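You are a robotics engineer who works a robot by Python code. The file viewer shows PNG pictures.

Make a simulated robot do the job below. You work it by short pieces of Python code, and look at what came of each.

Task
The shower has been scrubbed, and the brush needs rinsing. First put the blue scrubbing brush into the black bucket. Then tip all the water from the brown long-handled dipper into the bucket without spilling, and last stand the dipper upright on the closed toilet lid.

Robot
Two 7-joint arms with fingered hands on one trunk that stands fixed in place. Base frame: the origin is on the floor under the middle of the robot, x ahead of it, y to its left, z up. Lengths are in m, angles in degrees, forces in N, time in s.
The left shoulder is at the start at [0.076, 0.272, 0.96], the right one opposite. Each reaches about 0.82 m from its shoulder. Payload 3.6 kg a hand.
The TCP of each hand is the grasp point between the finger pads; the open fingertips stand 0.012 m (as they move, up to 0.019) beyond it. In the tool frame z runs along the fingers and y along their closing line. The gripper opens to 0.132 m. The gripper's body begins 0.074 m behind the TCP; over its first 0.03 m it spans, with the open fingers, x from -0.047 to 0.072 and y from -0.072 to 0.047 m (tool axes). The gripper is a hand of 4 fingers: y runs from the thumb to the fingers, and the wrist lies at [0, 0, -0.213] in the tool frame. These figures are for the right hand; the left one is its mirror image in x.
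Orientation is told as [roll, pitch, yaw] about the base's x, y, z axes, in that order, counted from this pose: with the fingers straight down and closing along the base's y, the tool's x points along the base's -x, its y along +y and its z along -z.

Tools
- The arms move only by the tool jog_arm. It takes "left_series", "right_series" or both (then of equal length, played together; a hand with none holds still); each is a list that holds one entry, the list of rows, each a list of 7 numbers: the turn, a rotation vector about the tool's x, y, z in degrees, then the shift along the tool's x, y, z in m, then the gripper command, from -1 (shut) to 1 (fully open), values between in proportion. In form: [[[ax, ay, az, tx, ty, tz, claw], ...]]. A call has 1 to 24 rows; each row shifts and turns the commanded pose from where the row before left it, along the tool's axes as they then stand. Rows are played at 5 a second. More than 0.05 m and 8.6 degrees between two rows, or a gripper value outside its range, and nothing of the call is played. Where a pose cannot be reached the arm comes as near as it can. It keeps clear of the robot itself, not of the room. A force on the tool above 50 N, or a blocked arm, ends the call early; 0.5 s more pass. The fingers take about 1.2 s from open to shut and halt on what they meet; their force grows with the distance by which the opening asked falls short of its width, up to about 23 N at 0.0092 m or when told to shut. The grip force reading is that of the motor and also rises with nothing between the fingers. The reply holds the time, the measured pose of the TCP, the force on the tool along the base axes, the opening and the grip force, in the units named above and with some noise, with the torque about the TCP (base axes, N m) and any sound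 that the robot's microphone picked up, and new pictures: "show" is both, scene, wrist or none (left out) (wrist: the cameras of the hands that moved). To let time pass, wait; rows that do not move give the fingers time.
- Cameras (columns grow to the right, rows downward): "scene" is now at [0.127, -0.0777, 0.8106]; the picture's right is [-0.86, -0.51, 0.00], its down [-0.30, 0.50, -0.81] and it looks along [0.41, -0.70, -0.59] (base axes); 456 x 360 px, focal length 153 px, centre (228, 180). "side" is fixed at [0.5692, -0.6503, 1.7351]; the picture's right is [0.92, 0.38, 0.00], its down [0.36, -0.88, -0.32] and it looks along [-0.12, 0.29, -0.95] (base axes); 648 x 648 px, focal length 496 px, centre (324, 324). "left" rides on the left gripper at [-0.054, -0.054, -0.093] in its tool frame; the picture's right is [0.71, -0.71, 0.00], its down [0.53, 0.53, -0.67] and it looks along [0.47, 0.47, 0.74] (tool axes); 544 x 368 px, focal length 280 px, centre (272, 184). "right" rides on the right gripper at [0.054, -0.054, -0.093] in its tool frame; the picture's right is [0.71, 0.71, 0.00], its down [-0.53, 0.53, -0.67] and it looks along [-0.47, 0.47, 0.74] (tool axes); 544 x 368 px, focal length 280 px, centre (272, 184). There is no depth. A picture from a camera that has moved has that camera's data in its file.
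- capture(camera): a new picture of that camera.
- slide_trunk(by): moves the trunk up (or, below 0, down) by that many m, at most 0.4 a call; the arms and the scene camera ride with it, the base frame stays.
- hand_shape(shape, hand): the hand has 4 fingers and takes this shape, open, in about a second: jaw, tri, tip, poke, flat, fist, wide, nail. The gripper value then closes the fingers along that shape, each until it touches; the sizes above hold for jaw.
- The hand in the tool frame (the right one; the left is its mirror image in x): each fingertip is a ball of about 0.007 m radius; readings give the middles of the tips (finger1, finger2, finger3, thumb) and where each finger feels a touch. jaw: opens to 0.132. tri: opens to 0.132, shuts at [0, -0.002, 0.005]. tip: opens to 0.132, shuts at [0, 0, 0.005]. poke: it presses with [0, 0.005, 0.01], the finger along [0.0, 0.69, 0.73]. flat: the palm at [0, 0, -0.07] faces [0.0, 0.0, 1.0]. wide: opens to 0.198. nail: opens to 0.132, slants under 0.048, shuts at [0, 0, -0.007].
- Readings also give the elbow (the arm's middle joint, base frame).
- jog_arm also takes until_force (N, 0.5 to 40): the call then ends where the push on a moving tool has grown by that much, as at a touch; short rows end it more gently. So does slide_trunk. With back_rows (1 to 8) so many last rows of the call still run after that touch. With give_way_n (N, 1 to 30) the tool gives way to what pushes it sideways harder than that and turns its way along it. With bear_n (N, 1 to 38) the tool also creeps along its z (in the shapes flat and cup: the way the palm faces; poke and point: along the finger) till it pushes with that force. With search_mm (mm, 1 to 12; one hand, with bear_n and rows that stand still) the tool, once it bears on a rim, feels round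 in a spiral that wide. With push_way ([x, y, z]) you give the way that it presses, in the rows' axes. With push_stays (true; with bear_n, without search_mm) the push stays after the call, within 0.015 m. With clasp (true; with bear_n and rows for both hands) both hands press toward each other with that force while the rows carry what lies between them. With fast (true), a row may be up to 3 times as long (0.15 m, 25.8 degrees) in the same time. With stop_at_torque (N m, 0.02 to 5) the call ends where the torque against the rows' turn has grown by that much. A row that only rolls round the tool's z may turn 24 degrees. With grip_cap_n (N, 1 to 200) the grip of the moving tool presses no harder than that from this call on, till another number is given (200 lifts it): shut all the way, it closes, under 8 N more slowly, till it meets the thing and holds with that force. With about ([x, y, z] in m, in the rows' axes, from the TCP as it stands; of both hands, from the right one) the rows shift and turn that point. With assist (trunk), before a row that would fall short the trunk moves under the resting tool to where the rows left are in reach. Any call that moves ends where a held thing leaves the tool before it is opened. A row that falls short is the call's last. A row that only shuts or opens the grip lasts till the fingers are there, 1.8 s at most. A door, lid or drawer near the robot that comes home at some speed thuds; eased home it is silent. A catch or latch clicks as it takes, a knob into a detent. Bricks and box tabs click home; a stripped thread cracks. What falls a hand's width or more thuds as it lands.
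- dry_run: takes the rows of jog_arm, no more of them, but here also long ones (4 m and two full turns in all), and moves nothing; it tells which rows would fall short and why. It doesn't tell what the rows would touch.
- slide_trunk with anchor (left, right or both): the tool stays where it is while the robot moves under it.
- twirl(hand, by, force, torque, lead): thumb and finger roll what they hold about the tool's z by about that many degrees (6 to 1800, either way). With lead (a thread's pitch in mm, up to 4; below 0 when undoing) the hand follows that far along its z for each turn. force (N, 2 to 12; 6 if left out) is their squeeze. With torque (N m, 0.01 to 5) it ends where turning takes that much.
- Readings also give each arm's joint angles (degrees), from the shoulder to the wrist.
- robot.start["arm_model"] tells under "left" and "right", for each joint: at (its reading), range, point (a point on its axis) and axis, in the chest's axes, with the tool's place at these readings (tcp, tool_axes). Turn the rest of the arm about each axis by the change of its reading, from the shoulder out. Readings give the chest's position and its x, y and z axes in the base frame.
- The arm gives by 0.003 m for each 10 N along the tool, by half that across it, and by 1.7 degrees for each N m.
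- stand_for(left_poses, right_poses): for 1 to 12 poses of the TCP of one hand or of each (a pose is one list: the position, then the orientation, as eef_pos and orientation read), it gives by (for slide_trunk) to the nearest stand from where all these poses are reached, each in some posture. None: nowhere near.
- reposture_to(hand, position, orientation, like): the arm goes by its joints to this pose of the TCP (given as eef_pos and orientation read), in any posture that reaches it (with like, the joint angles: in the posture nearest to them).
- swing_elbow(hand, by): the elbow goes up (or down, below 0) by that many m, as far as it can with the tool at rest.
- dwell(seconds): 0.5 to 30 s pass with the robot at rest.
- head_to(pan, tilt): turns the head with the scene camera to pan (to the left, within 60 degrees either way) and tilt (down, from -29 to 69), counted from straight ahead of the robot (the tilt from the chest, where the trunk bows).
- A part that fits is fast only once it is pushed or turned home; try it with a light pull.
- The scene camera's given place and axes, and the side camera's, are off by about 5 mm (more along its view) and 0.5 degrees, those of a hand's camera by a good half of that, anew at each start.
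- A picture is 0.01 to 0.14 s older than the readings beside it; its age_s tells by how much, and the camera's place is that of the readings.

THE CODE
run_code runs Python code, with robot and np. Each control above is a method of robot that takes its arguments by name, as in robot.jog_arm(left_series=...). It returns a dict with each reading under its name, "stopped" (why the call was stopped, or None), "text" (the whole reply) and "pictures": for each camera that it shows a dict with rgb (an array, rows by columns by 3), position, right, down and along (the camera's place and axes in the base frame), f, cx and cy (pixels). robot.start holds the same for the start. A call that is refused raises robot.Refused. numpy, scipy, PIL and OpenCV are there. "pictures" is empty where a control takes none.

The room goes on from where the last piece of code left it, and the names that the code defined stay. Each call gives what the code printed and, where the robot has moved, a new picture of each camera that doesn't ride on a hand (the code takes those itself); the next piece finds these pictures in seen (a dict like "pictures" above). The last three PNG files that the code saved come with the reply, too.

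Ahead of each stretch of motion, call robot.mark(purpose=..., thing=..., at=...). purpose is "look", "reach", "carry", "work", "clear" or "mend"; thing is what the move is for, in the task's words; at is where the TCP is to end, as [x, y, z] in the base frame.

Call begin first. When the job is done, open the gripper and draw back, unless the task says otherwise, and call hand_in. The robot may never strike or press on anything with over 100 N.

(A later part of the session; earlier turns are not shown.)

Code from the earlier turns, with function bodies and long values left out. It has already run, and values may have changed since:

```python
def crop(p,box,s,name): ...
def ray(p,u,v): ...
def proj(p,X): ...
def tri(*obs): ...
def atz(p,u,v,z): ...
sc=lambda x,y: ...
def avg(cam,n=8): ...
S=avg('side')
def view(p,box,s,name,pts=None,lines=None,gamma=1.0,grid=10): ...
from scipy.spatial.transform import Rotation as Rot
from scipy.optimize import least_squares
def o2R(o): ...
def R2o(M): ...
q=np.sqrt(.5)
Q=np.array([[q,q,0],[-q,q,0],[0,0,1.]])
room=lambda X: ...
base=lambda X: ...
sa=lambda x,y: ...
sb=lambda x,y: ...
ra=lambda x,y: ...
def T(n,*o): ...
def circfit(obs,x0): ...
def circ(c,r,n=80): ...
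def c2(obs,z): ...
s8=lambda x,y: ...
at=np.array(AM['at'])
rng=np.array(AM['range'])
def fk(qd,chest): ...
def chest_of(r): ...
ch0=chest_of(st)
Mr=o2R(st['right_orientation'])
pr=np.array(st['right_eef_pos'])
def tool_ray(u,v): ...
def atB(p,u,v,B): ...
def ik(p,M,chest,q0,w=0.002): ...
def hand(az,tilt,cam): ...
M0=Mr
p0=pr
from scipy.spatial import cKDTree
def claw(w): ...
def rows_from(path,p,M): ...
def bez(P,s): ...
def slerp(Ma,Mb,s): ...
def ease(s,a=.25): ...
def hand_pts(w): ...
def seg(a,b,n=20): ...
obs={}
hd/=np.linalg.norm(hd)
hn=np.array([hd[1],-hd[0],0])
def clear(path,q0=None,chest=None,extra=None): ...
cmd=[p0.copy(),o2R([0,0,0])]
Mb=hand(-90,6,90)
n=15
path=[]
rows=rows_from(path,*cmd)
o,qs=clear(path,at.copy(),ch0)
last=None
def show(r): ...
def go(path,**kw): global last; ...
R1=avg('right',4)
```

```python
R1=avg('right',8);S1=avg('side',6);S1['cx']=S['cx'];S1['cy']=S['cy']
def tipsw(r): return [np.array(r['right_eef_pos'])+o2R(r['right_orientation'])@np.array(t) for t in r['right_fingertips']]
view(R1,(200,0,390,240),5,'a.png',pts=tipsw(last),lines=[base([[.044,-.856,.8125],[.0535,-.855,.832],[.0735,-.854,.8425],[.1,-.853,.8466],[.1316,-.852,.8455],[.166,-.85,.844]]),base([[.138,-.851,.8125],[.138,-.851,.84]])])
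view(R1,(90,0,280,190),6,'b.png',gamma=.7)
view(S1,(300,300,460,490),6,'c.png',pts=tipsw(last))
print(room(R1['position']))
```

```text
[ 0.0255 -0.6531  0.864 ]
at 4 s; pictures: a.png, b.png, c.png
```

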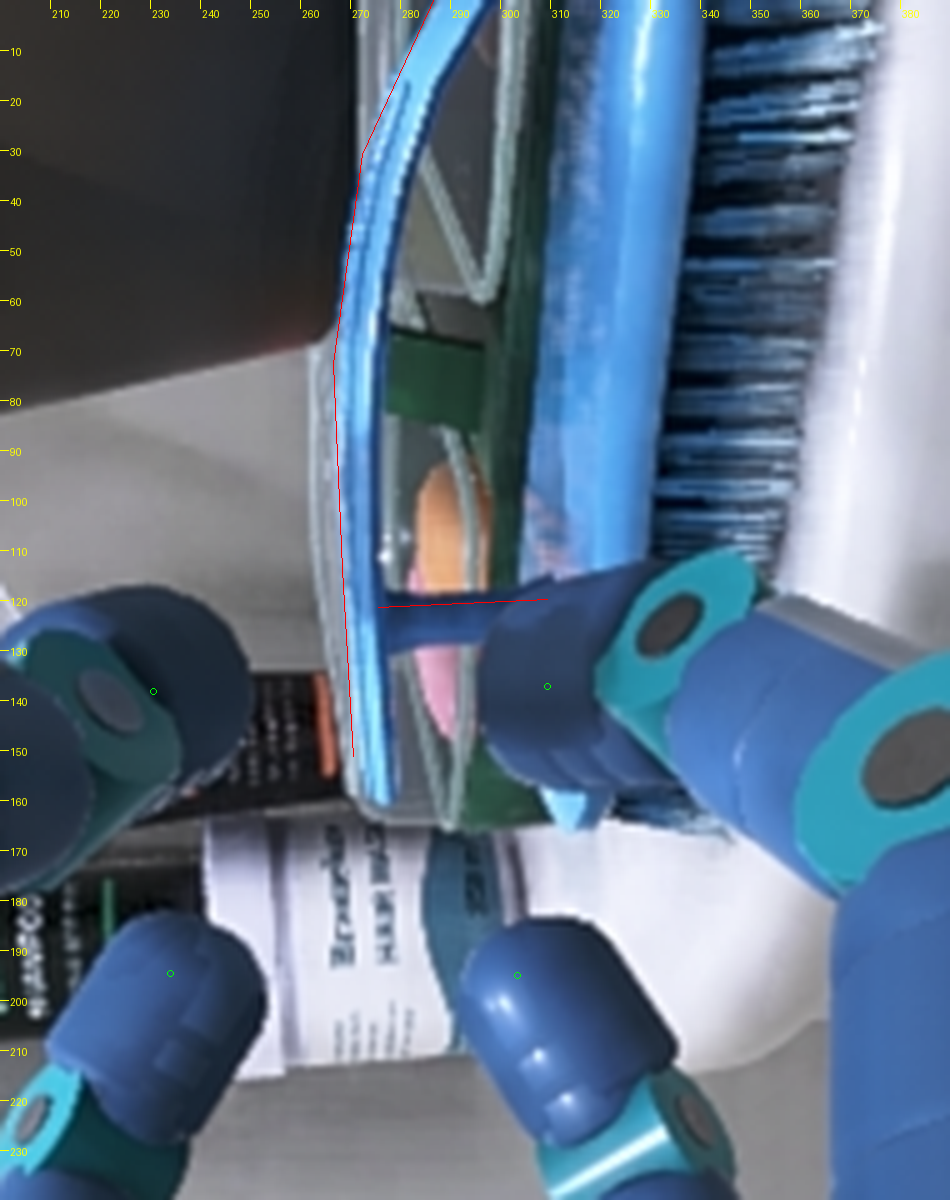

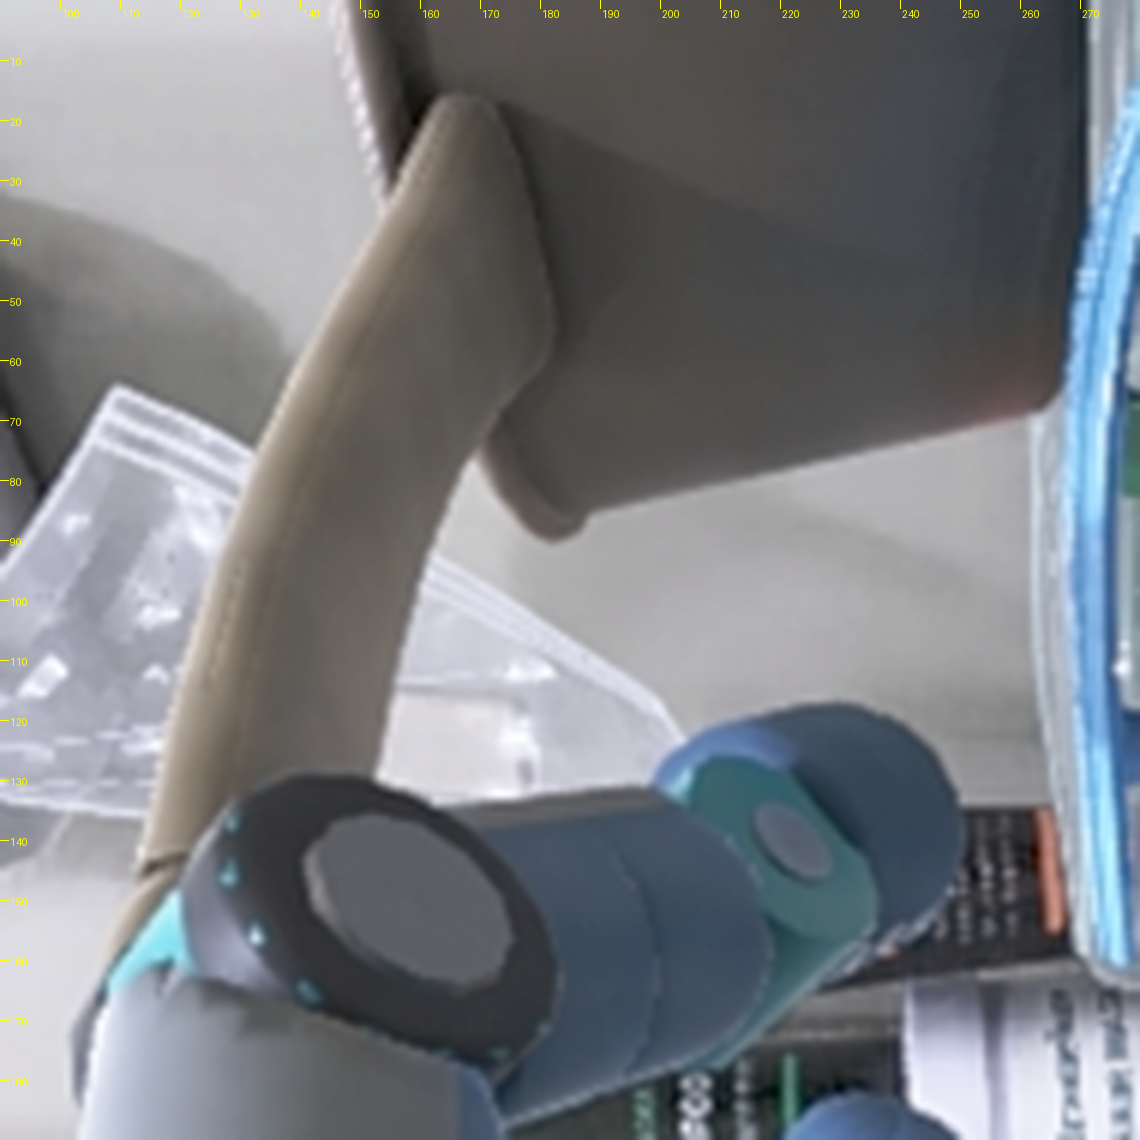

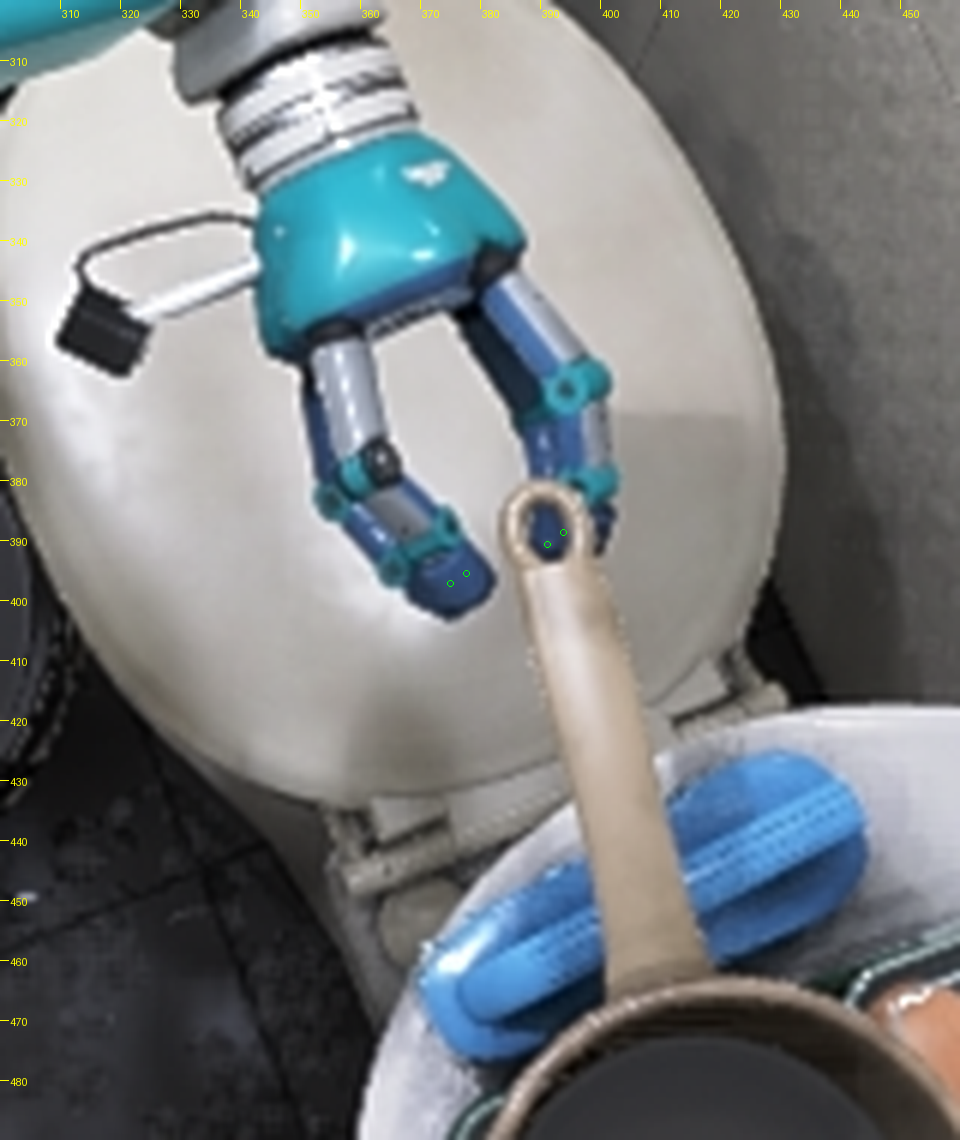

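```python
R1['cx']=273.5
rb=lambda x,y:(R1,90+x/6,y/6)
def atplane(p,u,v,X0,nrm):
    o,d=ray(p,u,v);o=room(o);d=room(d);return o+d*((X0-o)@nrm)/(d@nrm)
H0=np.array([.0805,-.875,0])
def hp(t,off):
    X=atplane(*rb(*t),H0+hn*off,hn);return np.array([(X-H0)@hd,X[2]])
print('near top');[print(hp(t,-.011)) for t in[(430,110),(385,205),(320,315),(255,455),(215,580),(175,720),(140,860)]]
print('near bottom');[print(hp(t,-.011)) for t in[(490,110),(420,260),(350,370),(300,490),(265,620),(235,770)]]
print('far bottom');[print(hp(t,.011)) for t in[(553,340),(500,410),(450,490),(410,610),(375,775)]]
r5=lambda x,y:(R1,200+x/5,y/5)
T('free end front corner',r5(378,802),sa(482,357))
for t in[(343,360),(385,360),(352,250),(397,250),(345,500),(383,500),(385,592),(480,590),(385,650),(480,640)]:
    X=atB(*r5(*t),-.852);print(t,X)
print('plate top front',atB(*r5(610,360),-.833),'back',atB(*r5(535,360),-.876))
print('cup rim front', atplane(*rb(345,60),np.array([.07,-.877,0]),np.array([0,1,0])))
# finger knuckles
Mr1=o2R(last['right_orientation']);pr1=np.array(last['right_eef_pos'])
for n,(u,v) in dict(k3=(667/2,249/2),k2=(767/2,301/2)).items():
    o,d=ray(R1,u,v);o=Mr1.T@(o-pr1);d=Mr1.T@d;print(n,o+d*(-.007-o[1])/d[1])
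```

```text
near top
[-0.002   0.9164]
[0.0207 0.9179]
[0.0432 0.9206]
[0.0672 0.9219]
[0.0853 0.9215]
[0.1027 0.9207]
[0.1177 0.9197]
near bottom
[-0.0017  0.9098]
[0.0328 0.9127]
[0.0535 0.9161]
[0.0729 0.9171]
[0.0909 0.9165]
[0.1087 0.9152]
far bottom
[0.0073 0.9071]
[0.0225 0.9116]
[0.0383 0.9151]
[0.0594 0.9163]
[0.0842 0.9159]
free end front corner [ 0.1693 -0.8423  0.8418] [0.0006, 0.0006]
(343, 360) [ 0.0991 -0.852   0.8464]
(385, 360) [ 0.0993 -0.852   0.8404]
(352, 250) [ 0.0846 -0.852   0.8451]
(397, 250) [ 0.0847 -0.852   0.839 ]
(345, 500) [ 0.12   -0.852   0.8463]
(383, 500) [ 0.1203 -0.852   0.8405]
(385, 592) [ 0.1358 -0.852   0.84  ]
(480, 590) [ 0.1363 -0.852   0.8247]
(385, 650) [ 0.1464 -0.852   0.8399]
(480, 640) [ 0.1454 -0.852   0.8242]
plate top front [ 0.0933 -0.833   0.8132] back [ 0.1091 -0.876   0.8134]
cup rim front [ 0.0647 -0.877   0.9248]
k3 [ 0.0363 -0.007  -0.0105]
k2 [ 0.0462 -0.007  -0.0349]
at 4 s; pictures: none, as the robot has not moved
```

```python
obs['dhandle']=np.vstack([seg([.081,-.875,.918],[.106,-.74,.918],40)+hn*.013*np.cos(t)+np.array([0,0,.005*np.sin(t)]) for t in np.linspace(0,6.28,12)])
def line(pe,Me,c,n,c0=None):
    p,M=cmd
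    return [(p+(pe-p)*ease(i/n),slerp(M,Me,ease(i/n)),c if c0 is None else c0+(c-c0)*i/n) for i in range(1,n+1)]
Mb=hand(-86.5,10,90)
path=line(base([.1025,-.826,.8455]),Mb,claw(.0283),6)
print(clear(path)[0])
r=go(path)
R2=avg('right',6);R2['cx']=273.5
S2=avg('side',4);S2['cx']=S['cx'];S2['cy']=S['cy']
bar=[base([[.0735,-.854,.8425],[.1,-.853,.8464],[.1316,-.852,.846],[.169,-.85,.845]]),base([[.141,-.851,.8125],[.141,-.851,.84]])]
view(R2,(150,20,400,280),4,'a.png',pts=tipsw(last),lines=bar)
view(S2,(340,350,460,490),8,'c.png',pts=tipsw(last))
```

```text
{'dhandle': (0.017, 5), 'cup': (0.043, 5), 'tank': (0.036, 5), 'boxes': (0.044, 5), 'caddy': (0.121, 5), 'lid': (0.372, 0), 'bucket': (0.492, 0), 'wallL': (0.435, 5), 'wallR': (0.224, 0)}
t 5.8 stop None room [ 0.1024 -0.8243  0.8474] err [-0.0012  0.0011  0.0019] angerr 0.28
  right_force [0.2, 0.8, 0.9]
  right_ft_torque [-0.01, 0.0, -0.04]
  right_width 0.0274
  right_finger_force 0.2
  right_fingertips [[0.0205, -0.0002, 0.0044], [0.0005, 0.0209, 0.0056], [-0.0221, 0.0003, 0.0046], [0.0002, -0.0202, 0.0045]]
  right_joint angles [110.4, 73.8, -121.1, 99.2, 18.8, -74.6, -12.6]
  elbow [-0.1472 -0.5528  1.0369] chest [0.0384, -0.0003, 0.9303]
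right joints allow a turn about the tool's z of: [310.0, -170.0]
at 6 s; pictures: scene, side, a.png, c.png
```

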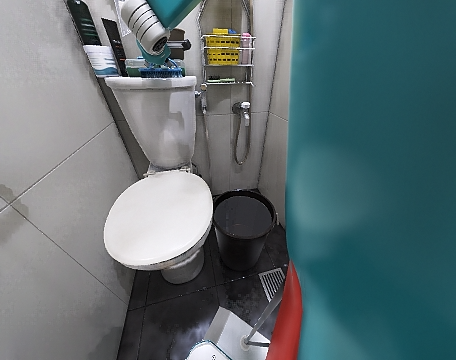

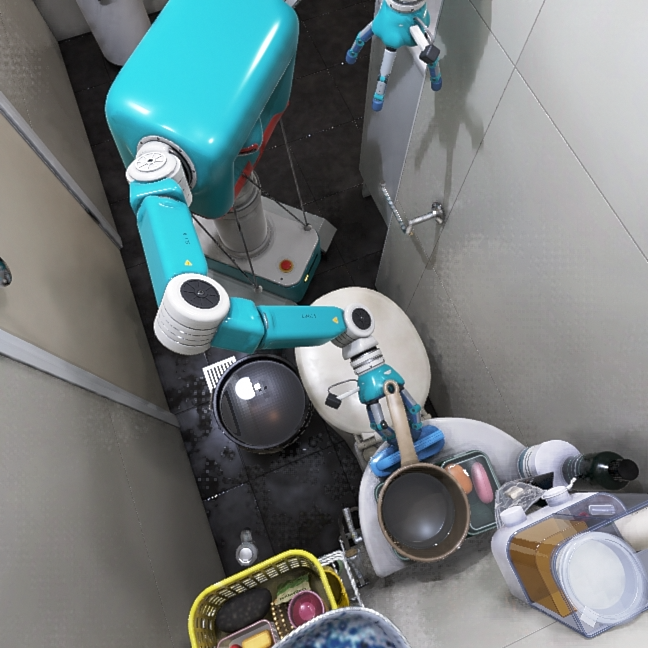

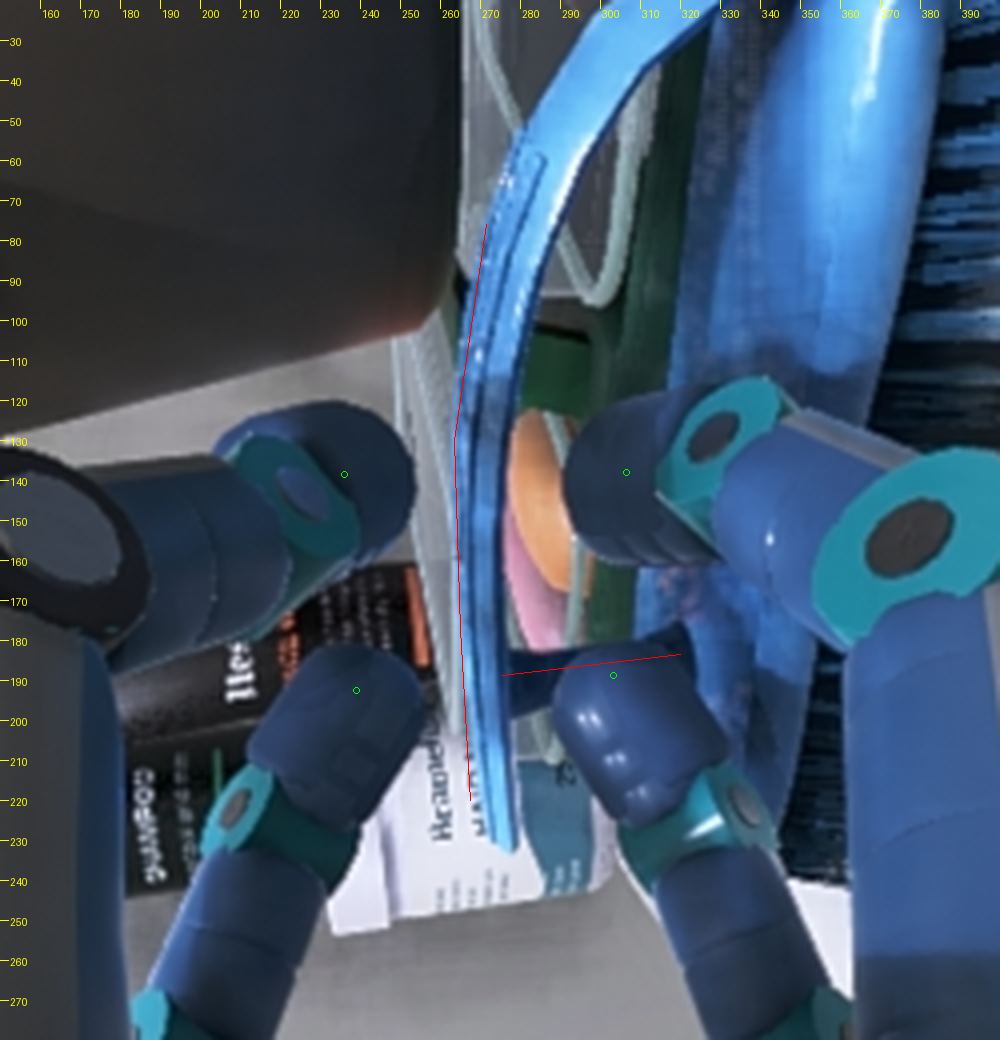

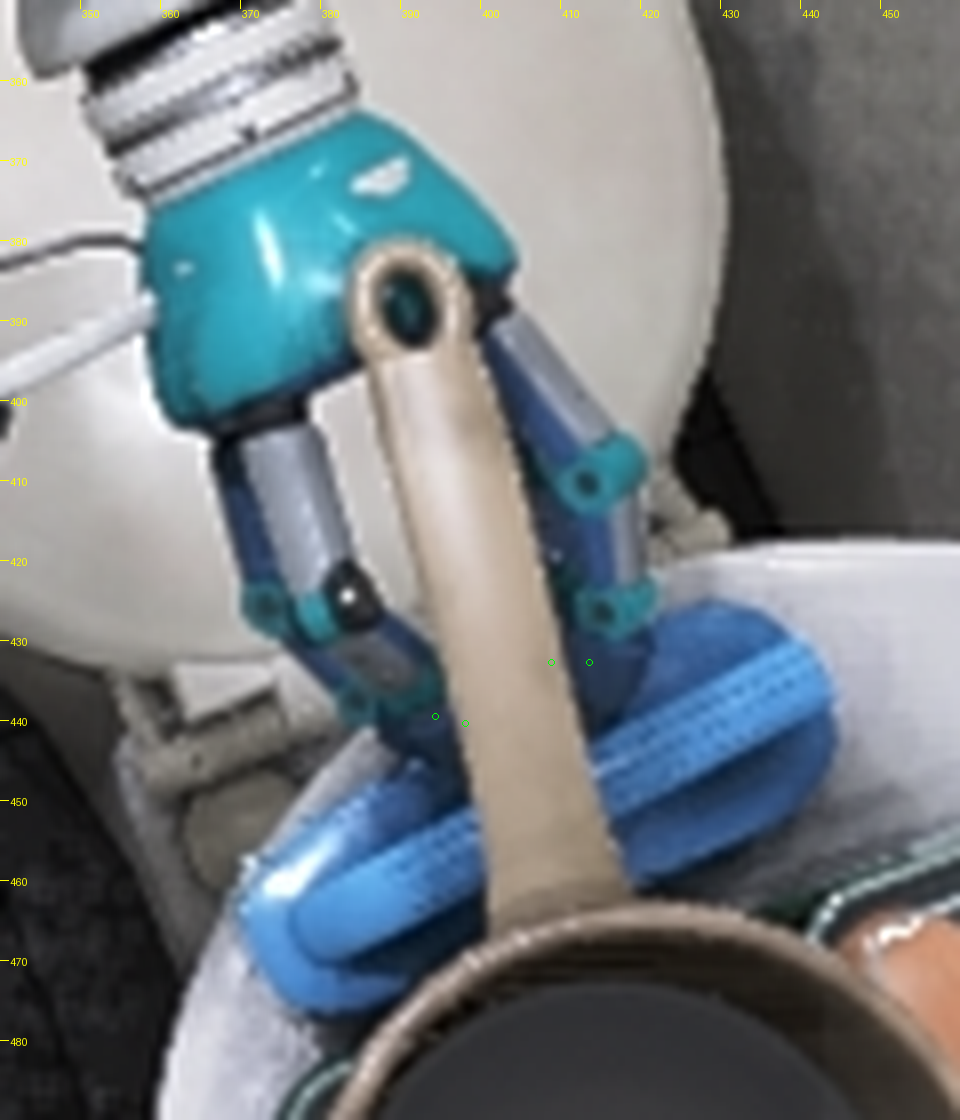

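```python
T('free end',(R2,277.5,232.5),r5(378,802))
T('free end',(R2,277.5,232.5),r5(378,802),sa(482,357))
pe=cmd[0]+base([.0015,-.0243,-.003])
r=go(line(pe,Mb,claw(.0283),4),until_force=4)
R3=avg('right',3);R3['cx']=273.5
view(R3,(150,20,400,280),4,'a.png',pts=tipsw(last),lines=bar)
if r['stopped'] is None and 'touch' not in r['text']:
    r=go([(cmd[0],cmd[1],-1.)]*2,grip_cap_n=14)
    R4=avg('right',3);view(R4,(150,20,400,280),4,'b.png')
```

```text
free end [ 0.166  -0.8372  0.8416] [0.0009, 0.0009]
free end [ 0.1697 -0.8416  0.8409] [0.0017, 0.0011, 0.0013]
t 7.2 stop None room [ 0.1044 -0.8496  0.8437] err [-0.0002  0.0008  0.0012] angerr 0.26
  right_force [0.0, -1.1, 0.5]
  right_ft_torque [0.03, -0.02, 0.0]
  right_width 0.0274
  right_finger_force 0.1
  right_fingertips [[0.0205, -0.0002, 0.0044], [0.0005, 0.0209, 0.0056], [-0.0221, 0.0003, 0.0046], [0.0002, -0.0202, 0.0045]]
  right_joint angles [108.5, 72.4, -120.6, 93.0, 18.6, -70.0, -13.1]
  elbow [-0.1404 -0.5515  1.032 ] chest [0.0382, -0.0002, 0.9304]
right_touch: [-, [0.0046, 0.0442, -0.0163], -, -]
right joints allow a turn about the tool's z of: [320.0, -170.0]
at 7 s; pictures: scene, side, a.png
```

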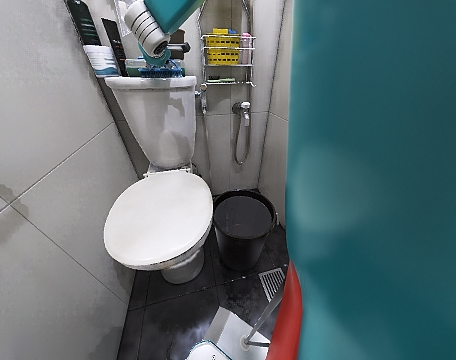

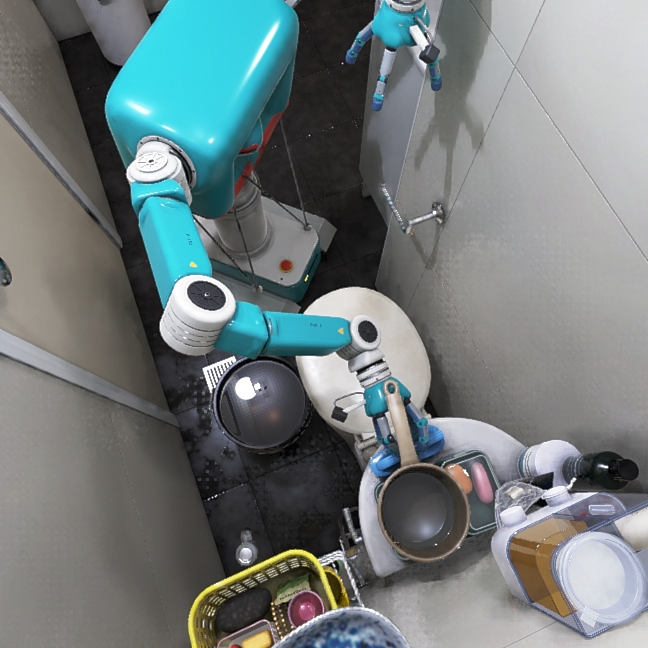

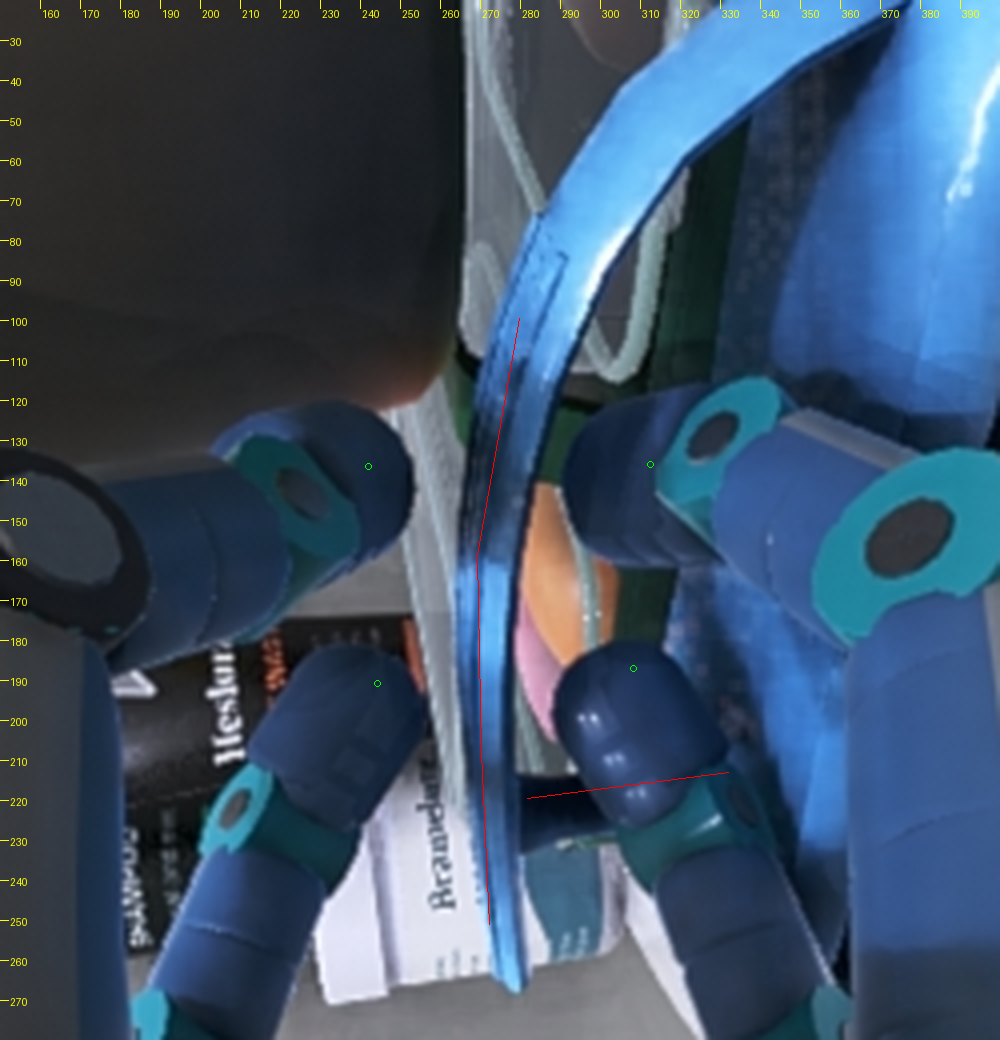

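```python
S3=avg('side',6);S3['cx']=S['cx'];S3['cy']=S['cy']
view(S3,(360,405,460,485),10,'a.png',pts=tipsw(last),gamma=.8)
view(S2,(360,405,460,485),10,'b.png',gamma=.8)
```

```text
at 7 s; pictures: a.png, b.png
```

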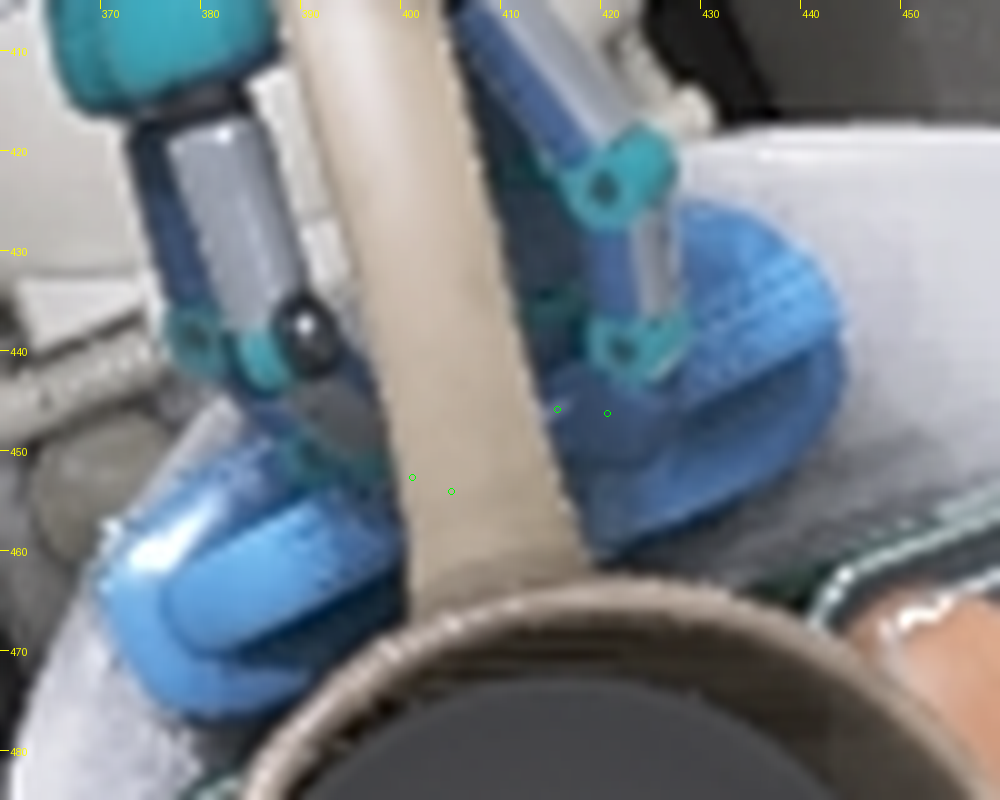

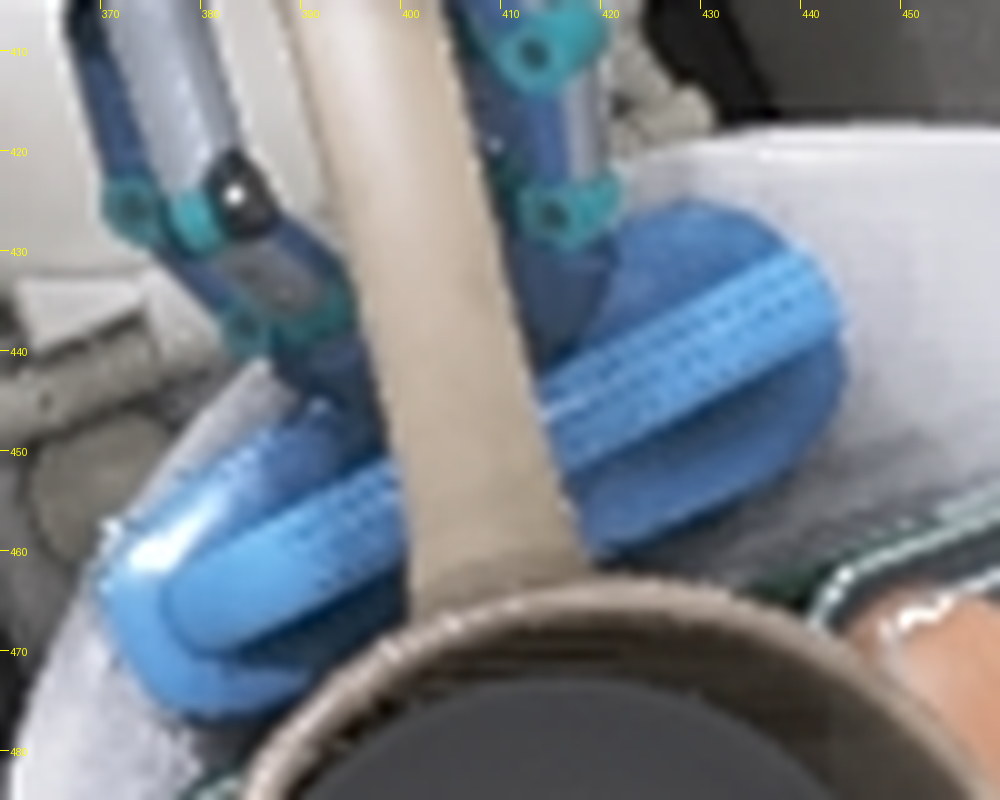

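```python
r=go([(cmd[0],cmd[1],-1.)],grip_cap_n=15)
R4=avg('right',3);view(R4,(150,20,400,280),4,'b.png')
```

```text
t 8.5 stop None room [ 0.1041 -0.8494  0.8452] err [-0.0006  0.0007  0.0027] angerr 0.32
  right_force [0.7, 0.6, 0.9]
  right_ft_torque [-0.03, -0.06, 0.01]
  right_width 0.0085
  right_finger_force 10.5
  right_fingertips [[0.0097, 0.0001, 0.0052], [0.0006, 0.0088, 0.004], [-0.0103, 0.0004, 0.0041], [-0.0003, -0.0091, 0.0045]]
  right_joint angles [108.5, 72.3, -120.6, 92.8, 18.6, -69.9, -13.1]
  elbow [-0.1408 -0.5522  1.0334] chest [0.0383, -0.0002, 0.9304]
right_mean force: [-0.06, -0.16, 0.6]
right_touch: [[0.0077, -0.0029, 0.0034], [-0.0028, 0.0074, 0.004], [-0.0086, 0.0026, 0.0051], [0.0014, -0.0069, 0.0053]]
right joints allow a turn about the tool's z of: [320.0, -170.0]
at 9 s; pictures: scene, side, b.png
```

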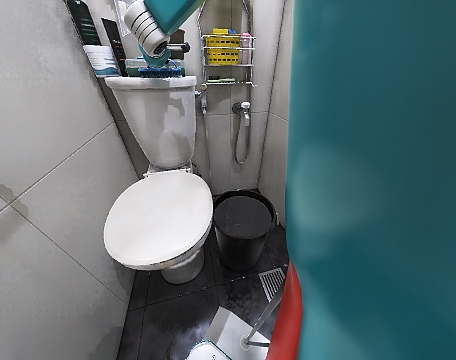

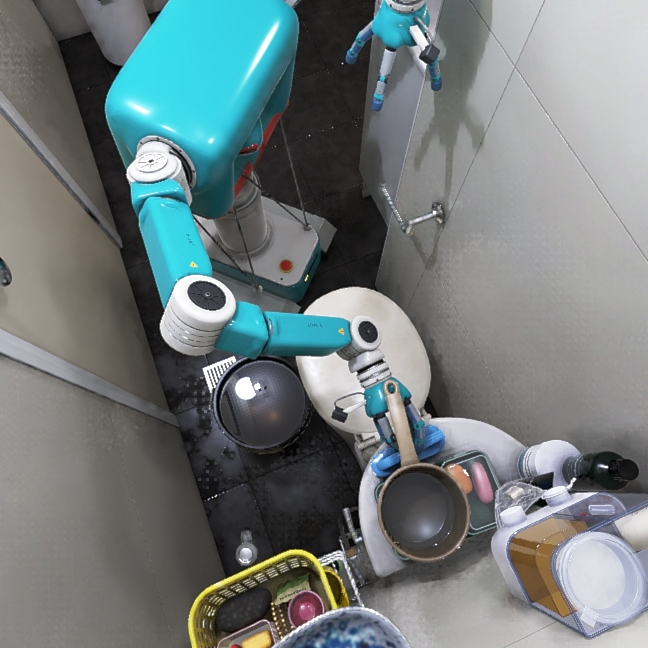

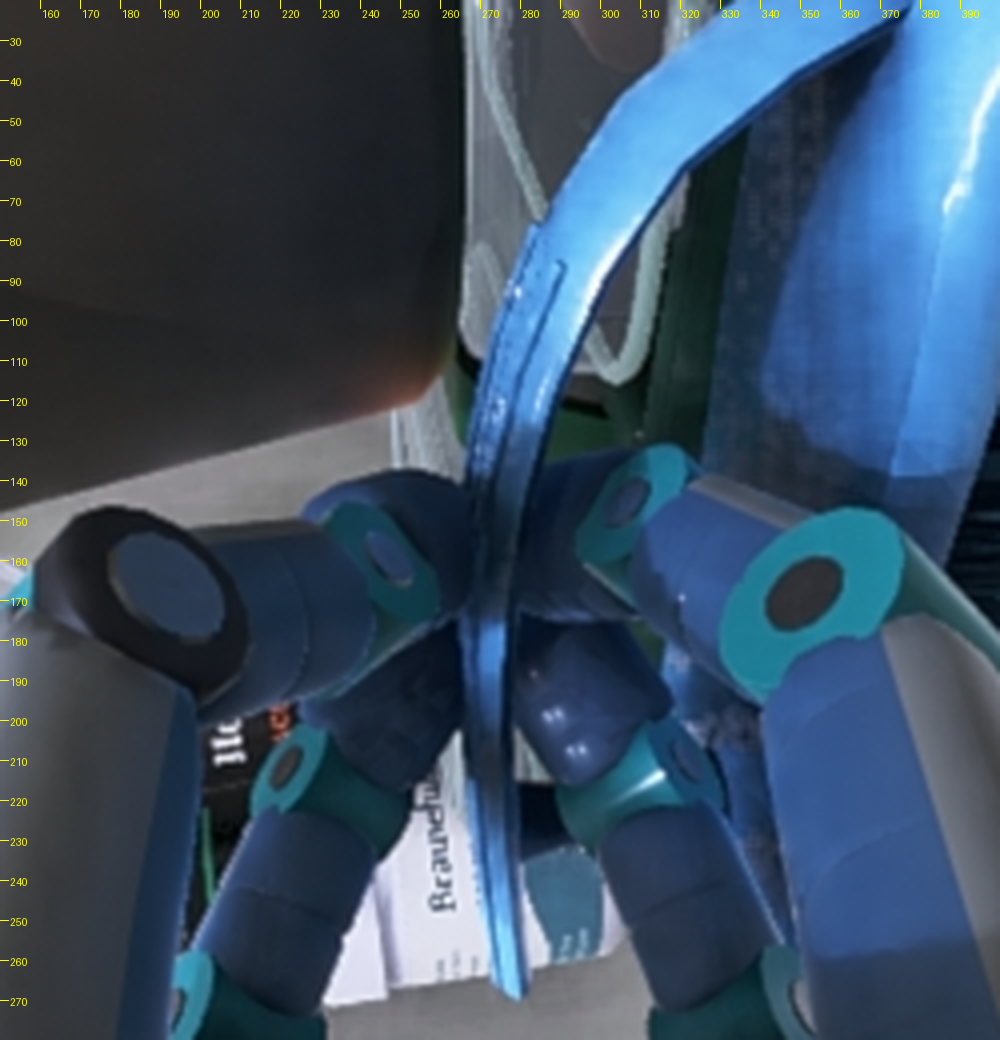

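```python
from scipy.interpolate import CubicSpline, PchipInterpolator
pg=np.array(last['right_eef_pos']);Mg=cmd[1].copy()
bp=[[.103+a*np.cos(.065)-b*np.sin(.065),-.854+a*np.sin(.065)+b*np.cos(.065),z] for a in np.linspace(-.073,.073,8) for b in(-.025,.025) for z in(.787,.813)]+[[.169,-.85,.845],[.07,-.855,.843]]
bt=(base(bp)-pg)@Mg;brush=np.c_[bt,np.zeros(len(bt))]
def timed(P,Ms,n,speed=None,a=.2):
    """P: dense positions, Ms: dense rotations; resample by combined length with easing"""
    d=[0]+[max(np.linalg.norm(P[i+1]-P[i])/.05,np.degrees(Rot.from_matrix(Ms[i].T@Ms[i+1]).magnitude())/8.6)/(1 if speed is None else speed[i]) for i in range(len(P)-1)]
    L=np.cumsum(d);out=[]
    for i in range(1,n+1):
        x=np.interp(ease(i/n,a)*L[-1],L,np.arange(len(P)));k=min(int(x),len(P)-2);f=x-k
        out.append((P[k]+(P[k+1]-P[k])*f,slerp(Ms[k],Ms[k+1],f)))
    return out
def curve(W,N=200):
    W=np.array(W,float);t=np.r_[0,np.cumsum(np.linalg.norm(np.diff(W[:,:3],axis=0),axis=1)+1e-3*np.linalg.norm(np.diff(W[:,3:],axis=0),axis=1))]
    X=PchipInterpolator(t,W)(np.linspace(0,t[-1],N))
    return base(X[:,:3]),[hand(*x[3:6]) for x in X],X
c=room(cmd[0])
W=[[*c,-86.5,10,90],[c[0],c[1]+.004,c[2]+.007,-86.5,10,90],[c[0]-.003,c[1]+.035,c[2]+.011,-86.5,10,90],[.085,-.745,.85,-86.5,12,90],[.02,-.665,.785,-86.5,25,90],[-.09,-.61,.62,-86.5,55,90],[-.135,-.587,.46,-86.5,78,90],[-.1375,-.583,.335,-86.5,85,90]]
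P,Ms,X=curve(W)
sp=np.interp(np.arange(200),[0,8,30,199],[.3,.55,1,1])
path=[(p,M,-1.) for p,M in timed(P,Ms,24,sp,.14)]
rows=rows_from(path,*cmd);print(np.array(rows))
qn=np.array(last['right_joint angles']);ch=chest_of(last)
o,qs=clear(path,qn,ch,brush);print(o)
for x in qs[::3]+qs[-1:]:print(x)
print(room([p for p,M,c in path])[:8])
print(robot.dry_run(right_series=[rows])['text'])
```

```text
[[-0.      0.      0.     -0.0011 -0.001  -0.001  -1.    ]
 [ 0.      0.      0.     -0.0031 -0.0028 -0.0036 -1.    ]
 [ 0.      0.      0.     -0.0009 -0.0008 -0.0112 -1.    ]
 [-0.0002  0.0002  0.      0.0021  0.0007 -0.0195 -1.    ]
 [-0.1907  0.1907 -0.      0.005   0.0017 -0.0244 -1.    ]
 [-0.6492  0.6492 -0.      0.0083  0.0014 -0.0291 -1.    ]
 [-1.4619  1.4619 -0.      0.0169  0.0008 -0.0329 -1.    ]
 [-2.6895  2.6895  0.      0.0305  0.0046 -0.0246 -1.    ]
 [-3.2194  3.2194  0.      0.0357  0.0069 -0.0156 -1.    ]
 [-3.6281  3.6281  0.      0.0381  0.0073 -0.0079 -1.    ]
 [-3.9082  3.9082 -0.      0.0389  0.0071 -0.0007 -1.    ]
 [-4.044   4.044   0.      0.0386  0.0072  0.0055 -1.    ]
 [-4.1251  4.1251 -0.      0.0373  0.0075  0.0111 -1.    ]
 [-4.1641  4.1641 -0.      0.0351  0.0082  0.0163 -1.    ]
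 [-4.1512  4.1512  0.      0.0319  0.0095  0.0214 -1.    ]
 [-4.2868  4.2868 -0.      0.029   0.0092  0.0254 -1.    ]
 [-4.2691  4.2691 -0.      0.0257  0.0078  0.0291 -1.    ]
 [-3.8692  3.8692  0.      0.0209  0.007   0.0329 -1.    ]
 [-3.0428  3.0428 -0.      0.0143  0.0068  0.0363 -1.    ]
 [-2.1473  2.1473  0.      0.0084  0.0066  0.0381 -1.    ]
 [-1.6903  1.6903 -0.      0.0062  0.005   0.038  -1.    ]
 [-0.9591  0.9591 -0.      0.0033  0.0028  0.0292 -1.    ]
 [-0.4223  0.4223 -0.      0.0014  0.0013  0.0176 -1.    ]
 [-0.1145  0.1145 -0.      0.0004  0.0004  0.0059 -1.    ]]
{'dhandle': (0.009, 2), 'cup': (0.028, 1), 'tank': (0.001, 0), 'boxes': (0.004, 0), 'caddy': (0.062, 0), 'lid': (0.052, 17), 'bucket': (0.047, 23), 'wallL': (0.088, 13), 'wallR': (0.213, 1)}
(array([ 108.,   72., -121.,   93.,   19.,  -70.,  -13.]), np.float64(0.0), array([-0.14, -0.55,  1.03]))
(array([ 111.,   75., -121.,  101.,   19.,  -76.,  -13.]), np.float64(0.0), array([-0.15, -0.55,  1.04]))
(array([ 114.,   79., -121.,  122.,   21.,  -90.,  -10.]), np.float64(0.0), array([-0.18, -0.54,  1.05]))
(array([ 110.,   88., -124.,  138.,   23.,  -90.,   -6.]), np.float64(0.0), array([-0.23, -0.54,  1.04]))
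(array([ 103.,   97., -130.,  140.,   22.,  -74.,   -6.]), np.float64(0.0), array([-0.28, -0.52,  1.02]))
(array([  93.,   96., -135.,  130.,   23.,  -52.,   -5.]), np.float64(0.0), array([-0.28, -0.53,  1.  ]))
(array([  79.,   82., -136.,  110.,   28.,  -28.,   -3.]), np.float64(0.0), array([-0.23, -0.55,  0.95]))
(array([  65.,   64., -134.,   86.,   33.,  -13.,   -1.]), np.float64(0.0), array([-0.18, -0.55,  0.86]))
(array([  63.,   60., -134.,   80.,   34.,  -10.,   -0.]), np.float64(0.0), array([-0.17, -0.55,  0.83]))
[[ 0.104  -0.8496  0.8441]
 [ 0.104  -0.8468  0.8489]
 [ 0.1034 -0.836   0.852 ]
 [ 0.1012 -0.8165  0.8535]
 [ 0.0973 -0.7919  0.8531]
 [ 0.0906 -0.7624  0.8515]
 [ 0.0771 -0.7285  0.8457]
 [ 0.0571 -0.7     0.8271]]
every row is in reach
right fingertips at the last pose, as now bent (base frame): [[0.305, -0.511, 0.331], [0.315, -0.501, 0.331], [0.325, -0.509, 0.333], [0.316, -0.519, 0.332]]
at 9 s; pictures: scene, side
```

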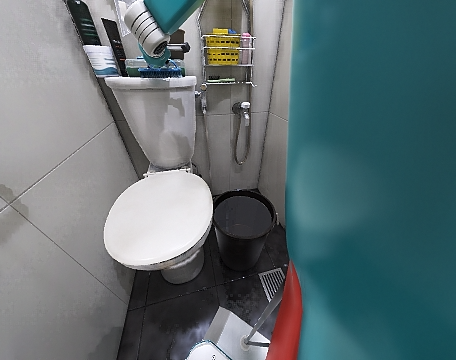

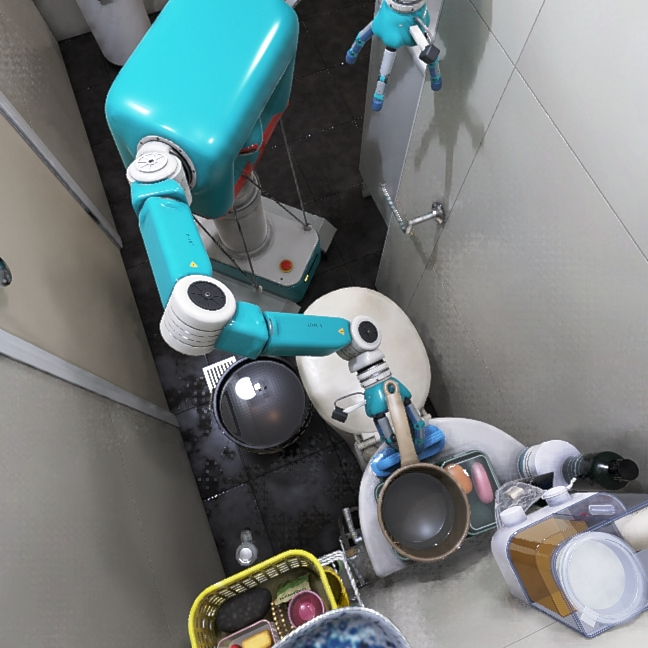

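```python
o_,d_=ray(S,4,272);o_=room(o_);d_=room(d_)
print([o_+d_*(a-o_[0])/d_[0] for a in(-.37,-.40,-.44)])
obs['knob']=np.array([o_+d_*(a-o_[0])/d_[0] for a in np.linspace(-.37,-.44,8)])
W=[[*c,-86.5,10,90],[c[0],c[1]+.004,c[2]+.006,-86.5,10,90],[c[0]-.003,c[1]+.035,c[2]+.009,-86.5,10,90],[.085,-.755,.845,-86.5,12,90],[.03,-.70,.775,-86.5,30,90],[-.07,-.675,.62,-86.5,62,90],[-.13,-.605,.455,-86.5,81,90],[-.1375,-.583,.335,-86.5,85,90]]
P,Ms,X=curve(W)
path=[(p,M,-1.) for p,M in timed(P,Ms,24,sp,.14)]
rows=rows_from(path,*cmd);print(np.abs(rows).max(0))
o,qs=clear(path,qn,ch,brush);print(o)
print([clear(path[i:i+1],extra=brush)[0]['tank'][0] for i in range(12)])
print([clear(path[i:i+1],extra=brush)[0]['dhandle'][0] for i in range(12)])
for x in qs[::3]+qs[-1:]:print(x)
print(robot.dry_run(right_series=[rows])['text'])
```

```text
[array([-0.37  , -0.4113,  1.0865]), array([-0.4   , -0.368 ,  1.0242]), array([-0.44  , -0.3103,  0.9412])]
[4.7006 4.7006 0.     0.0347 0.0106 0.0358 1.    ]
{'dhandle': (0.011, 2), 'cup': (0.029, 1), 'tank': (0.001, 0), 'boxes': (0.004, 0), 'caddy': (0.062, 0), 'lid': (0.044, 17), 'bucket': (0.047, 23), 'wallL': (0.104, 13), 'wallR': (0.213, 1), 'knob': (0.092, 12)}
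[0.001, 0.005, 0.007, 0.008, 0.007, 0.03, 0.063, 0.087, 0.106, 0.12, 0.14, 0.153]
[0.014, 0.011, 0.011, 0.013, 0.022, 0.029, 0.052, 0.081, 0.11, 0.139, 0.161, 0.176]
(array([ 108.,   72., -121.,   93.,   19.,  -70.,  -13.]), np.float64(0.0), array([-0.14, -0.55,  1.03]))
(array([ 111.,   74., -121.,  101.,   19.,  -76.,  -13.]), np.float64(0.0), array([-0.15, -0.55,  1.04]))
(array([ 113.,   80., -121.,  121.,   22.,  -87.,  -10.]), np.float64(0.0), array([-0.18, -0.55,  1.05]))
(array([ 111.,   90., -123.,  129.,   31.,  -76.,  -13.]), np.float64(0.0), array([-0.24, -0.54,  1.04]))
(array([ 105.,   96., -128.,  123.,   41.,  -55.,  -22.]), np.float64(0.0), array([-0.27, -0.52,  1.02]))
(array([  94.,   92., -133.,  114.,   48.,  -37.,  -27.]), np.float64(0.0), array([-0.26, -0.54,  1.  ]))
(array([  77.,   81., -132.,  103.,   46.,  -23.,  -21.]), np.float64(0.0), array([-0.23, -0.55,  0.94]))
(array([  62.,   66., -127.,   85.,   45.,  -14.,  -16.]), np.float64(0.0), array([-0.19, -0.55,  0.85]))
(array([  59.,   63., -127.,   80.,   46.,  -12.,  -16.]), np.float64(0.0), array([-0.19, -0.54,  0.83]))
every row is in reach
right fingertips at the last pose, as now bent (base frame): [[0.305, -0.51, 0.331], [0.315, -0.501, 0.331], [0.325, -0.509, 0.333], [0.316, -0.519, 0.332]]
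at 9 s; pictures: scene, side
```

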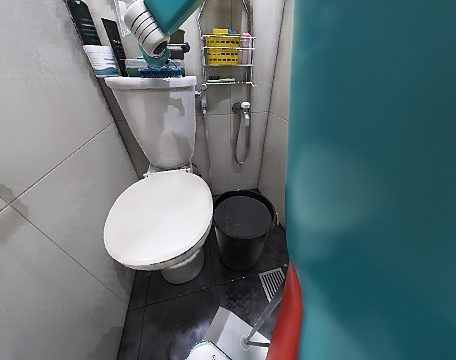

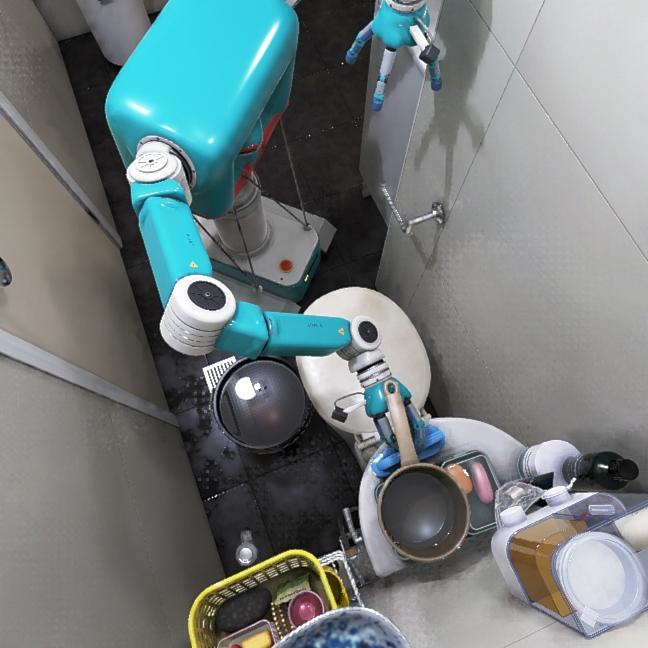

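```python
robot.mark(purpose='carry',thing='blue scrubbing brush',at=[float(x) for x in path[-1][0]])
r=go(path)
R5=avg('right',3);view(R5,(0,0,544,368),2,'a.png',gamma=.7,grid=50)
C5=avg('scene',5);view(C5,(190,150,300,280),8,'b.png',gamma=.6)
```

```text
t 14.6 stop None room [-0.1374 -0.5829  0.3368] err [-0.      0.0002  0.0018] angerr 0.27
  right_force [-0.2, -0.3, -0.6]
  right_ft_torque [-0.02, -0.02, -0.05]
  right_width 0.0081
  right_finger_force 14.9
  right_fingertips [[0.0102, 0.0002, 0.0041], [-0.0001, 0.0092, 0.0042], [-0.0103, 0.0004, 0.0041], [-0.0003, -0.0091, 0.0045]]
  right_joint angles [55.0, 64.9, -119.4, 80.6, 49.4, -15.6, -24.3]
  elbow [-0.2036 -0.5422  0.8346] chest [0.0383, -0.0017, 0.9331]
right_touch: [[0.0076, -0.0031, 0.0038], [-0.003, 0.0066, 0.0047], [-0.007, 0.0031, 0.0036], [0.0027, -0.0066, 0.0041]]
right joints allow a turn about the tool's z of: [360.0, -220.0]
at 15 s; pictures: scene, side, a.png, b.png
```

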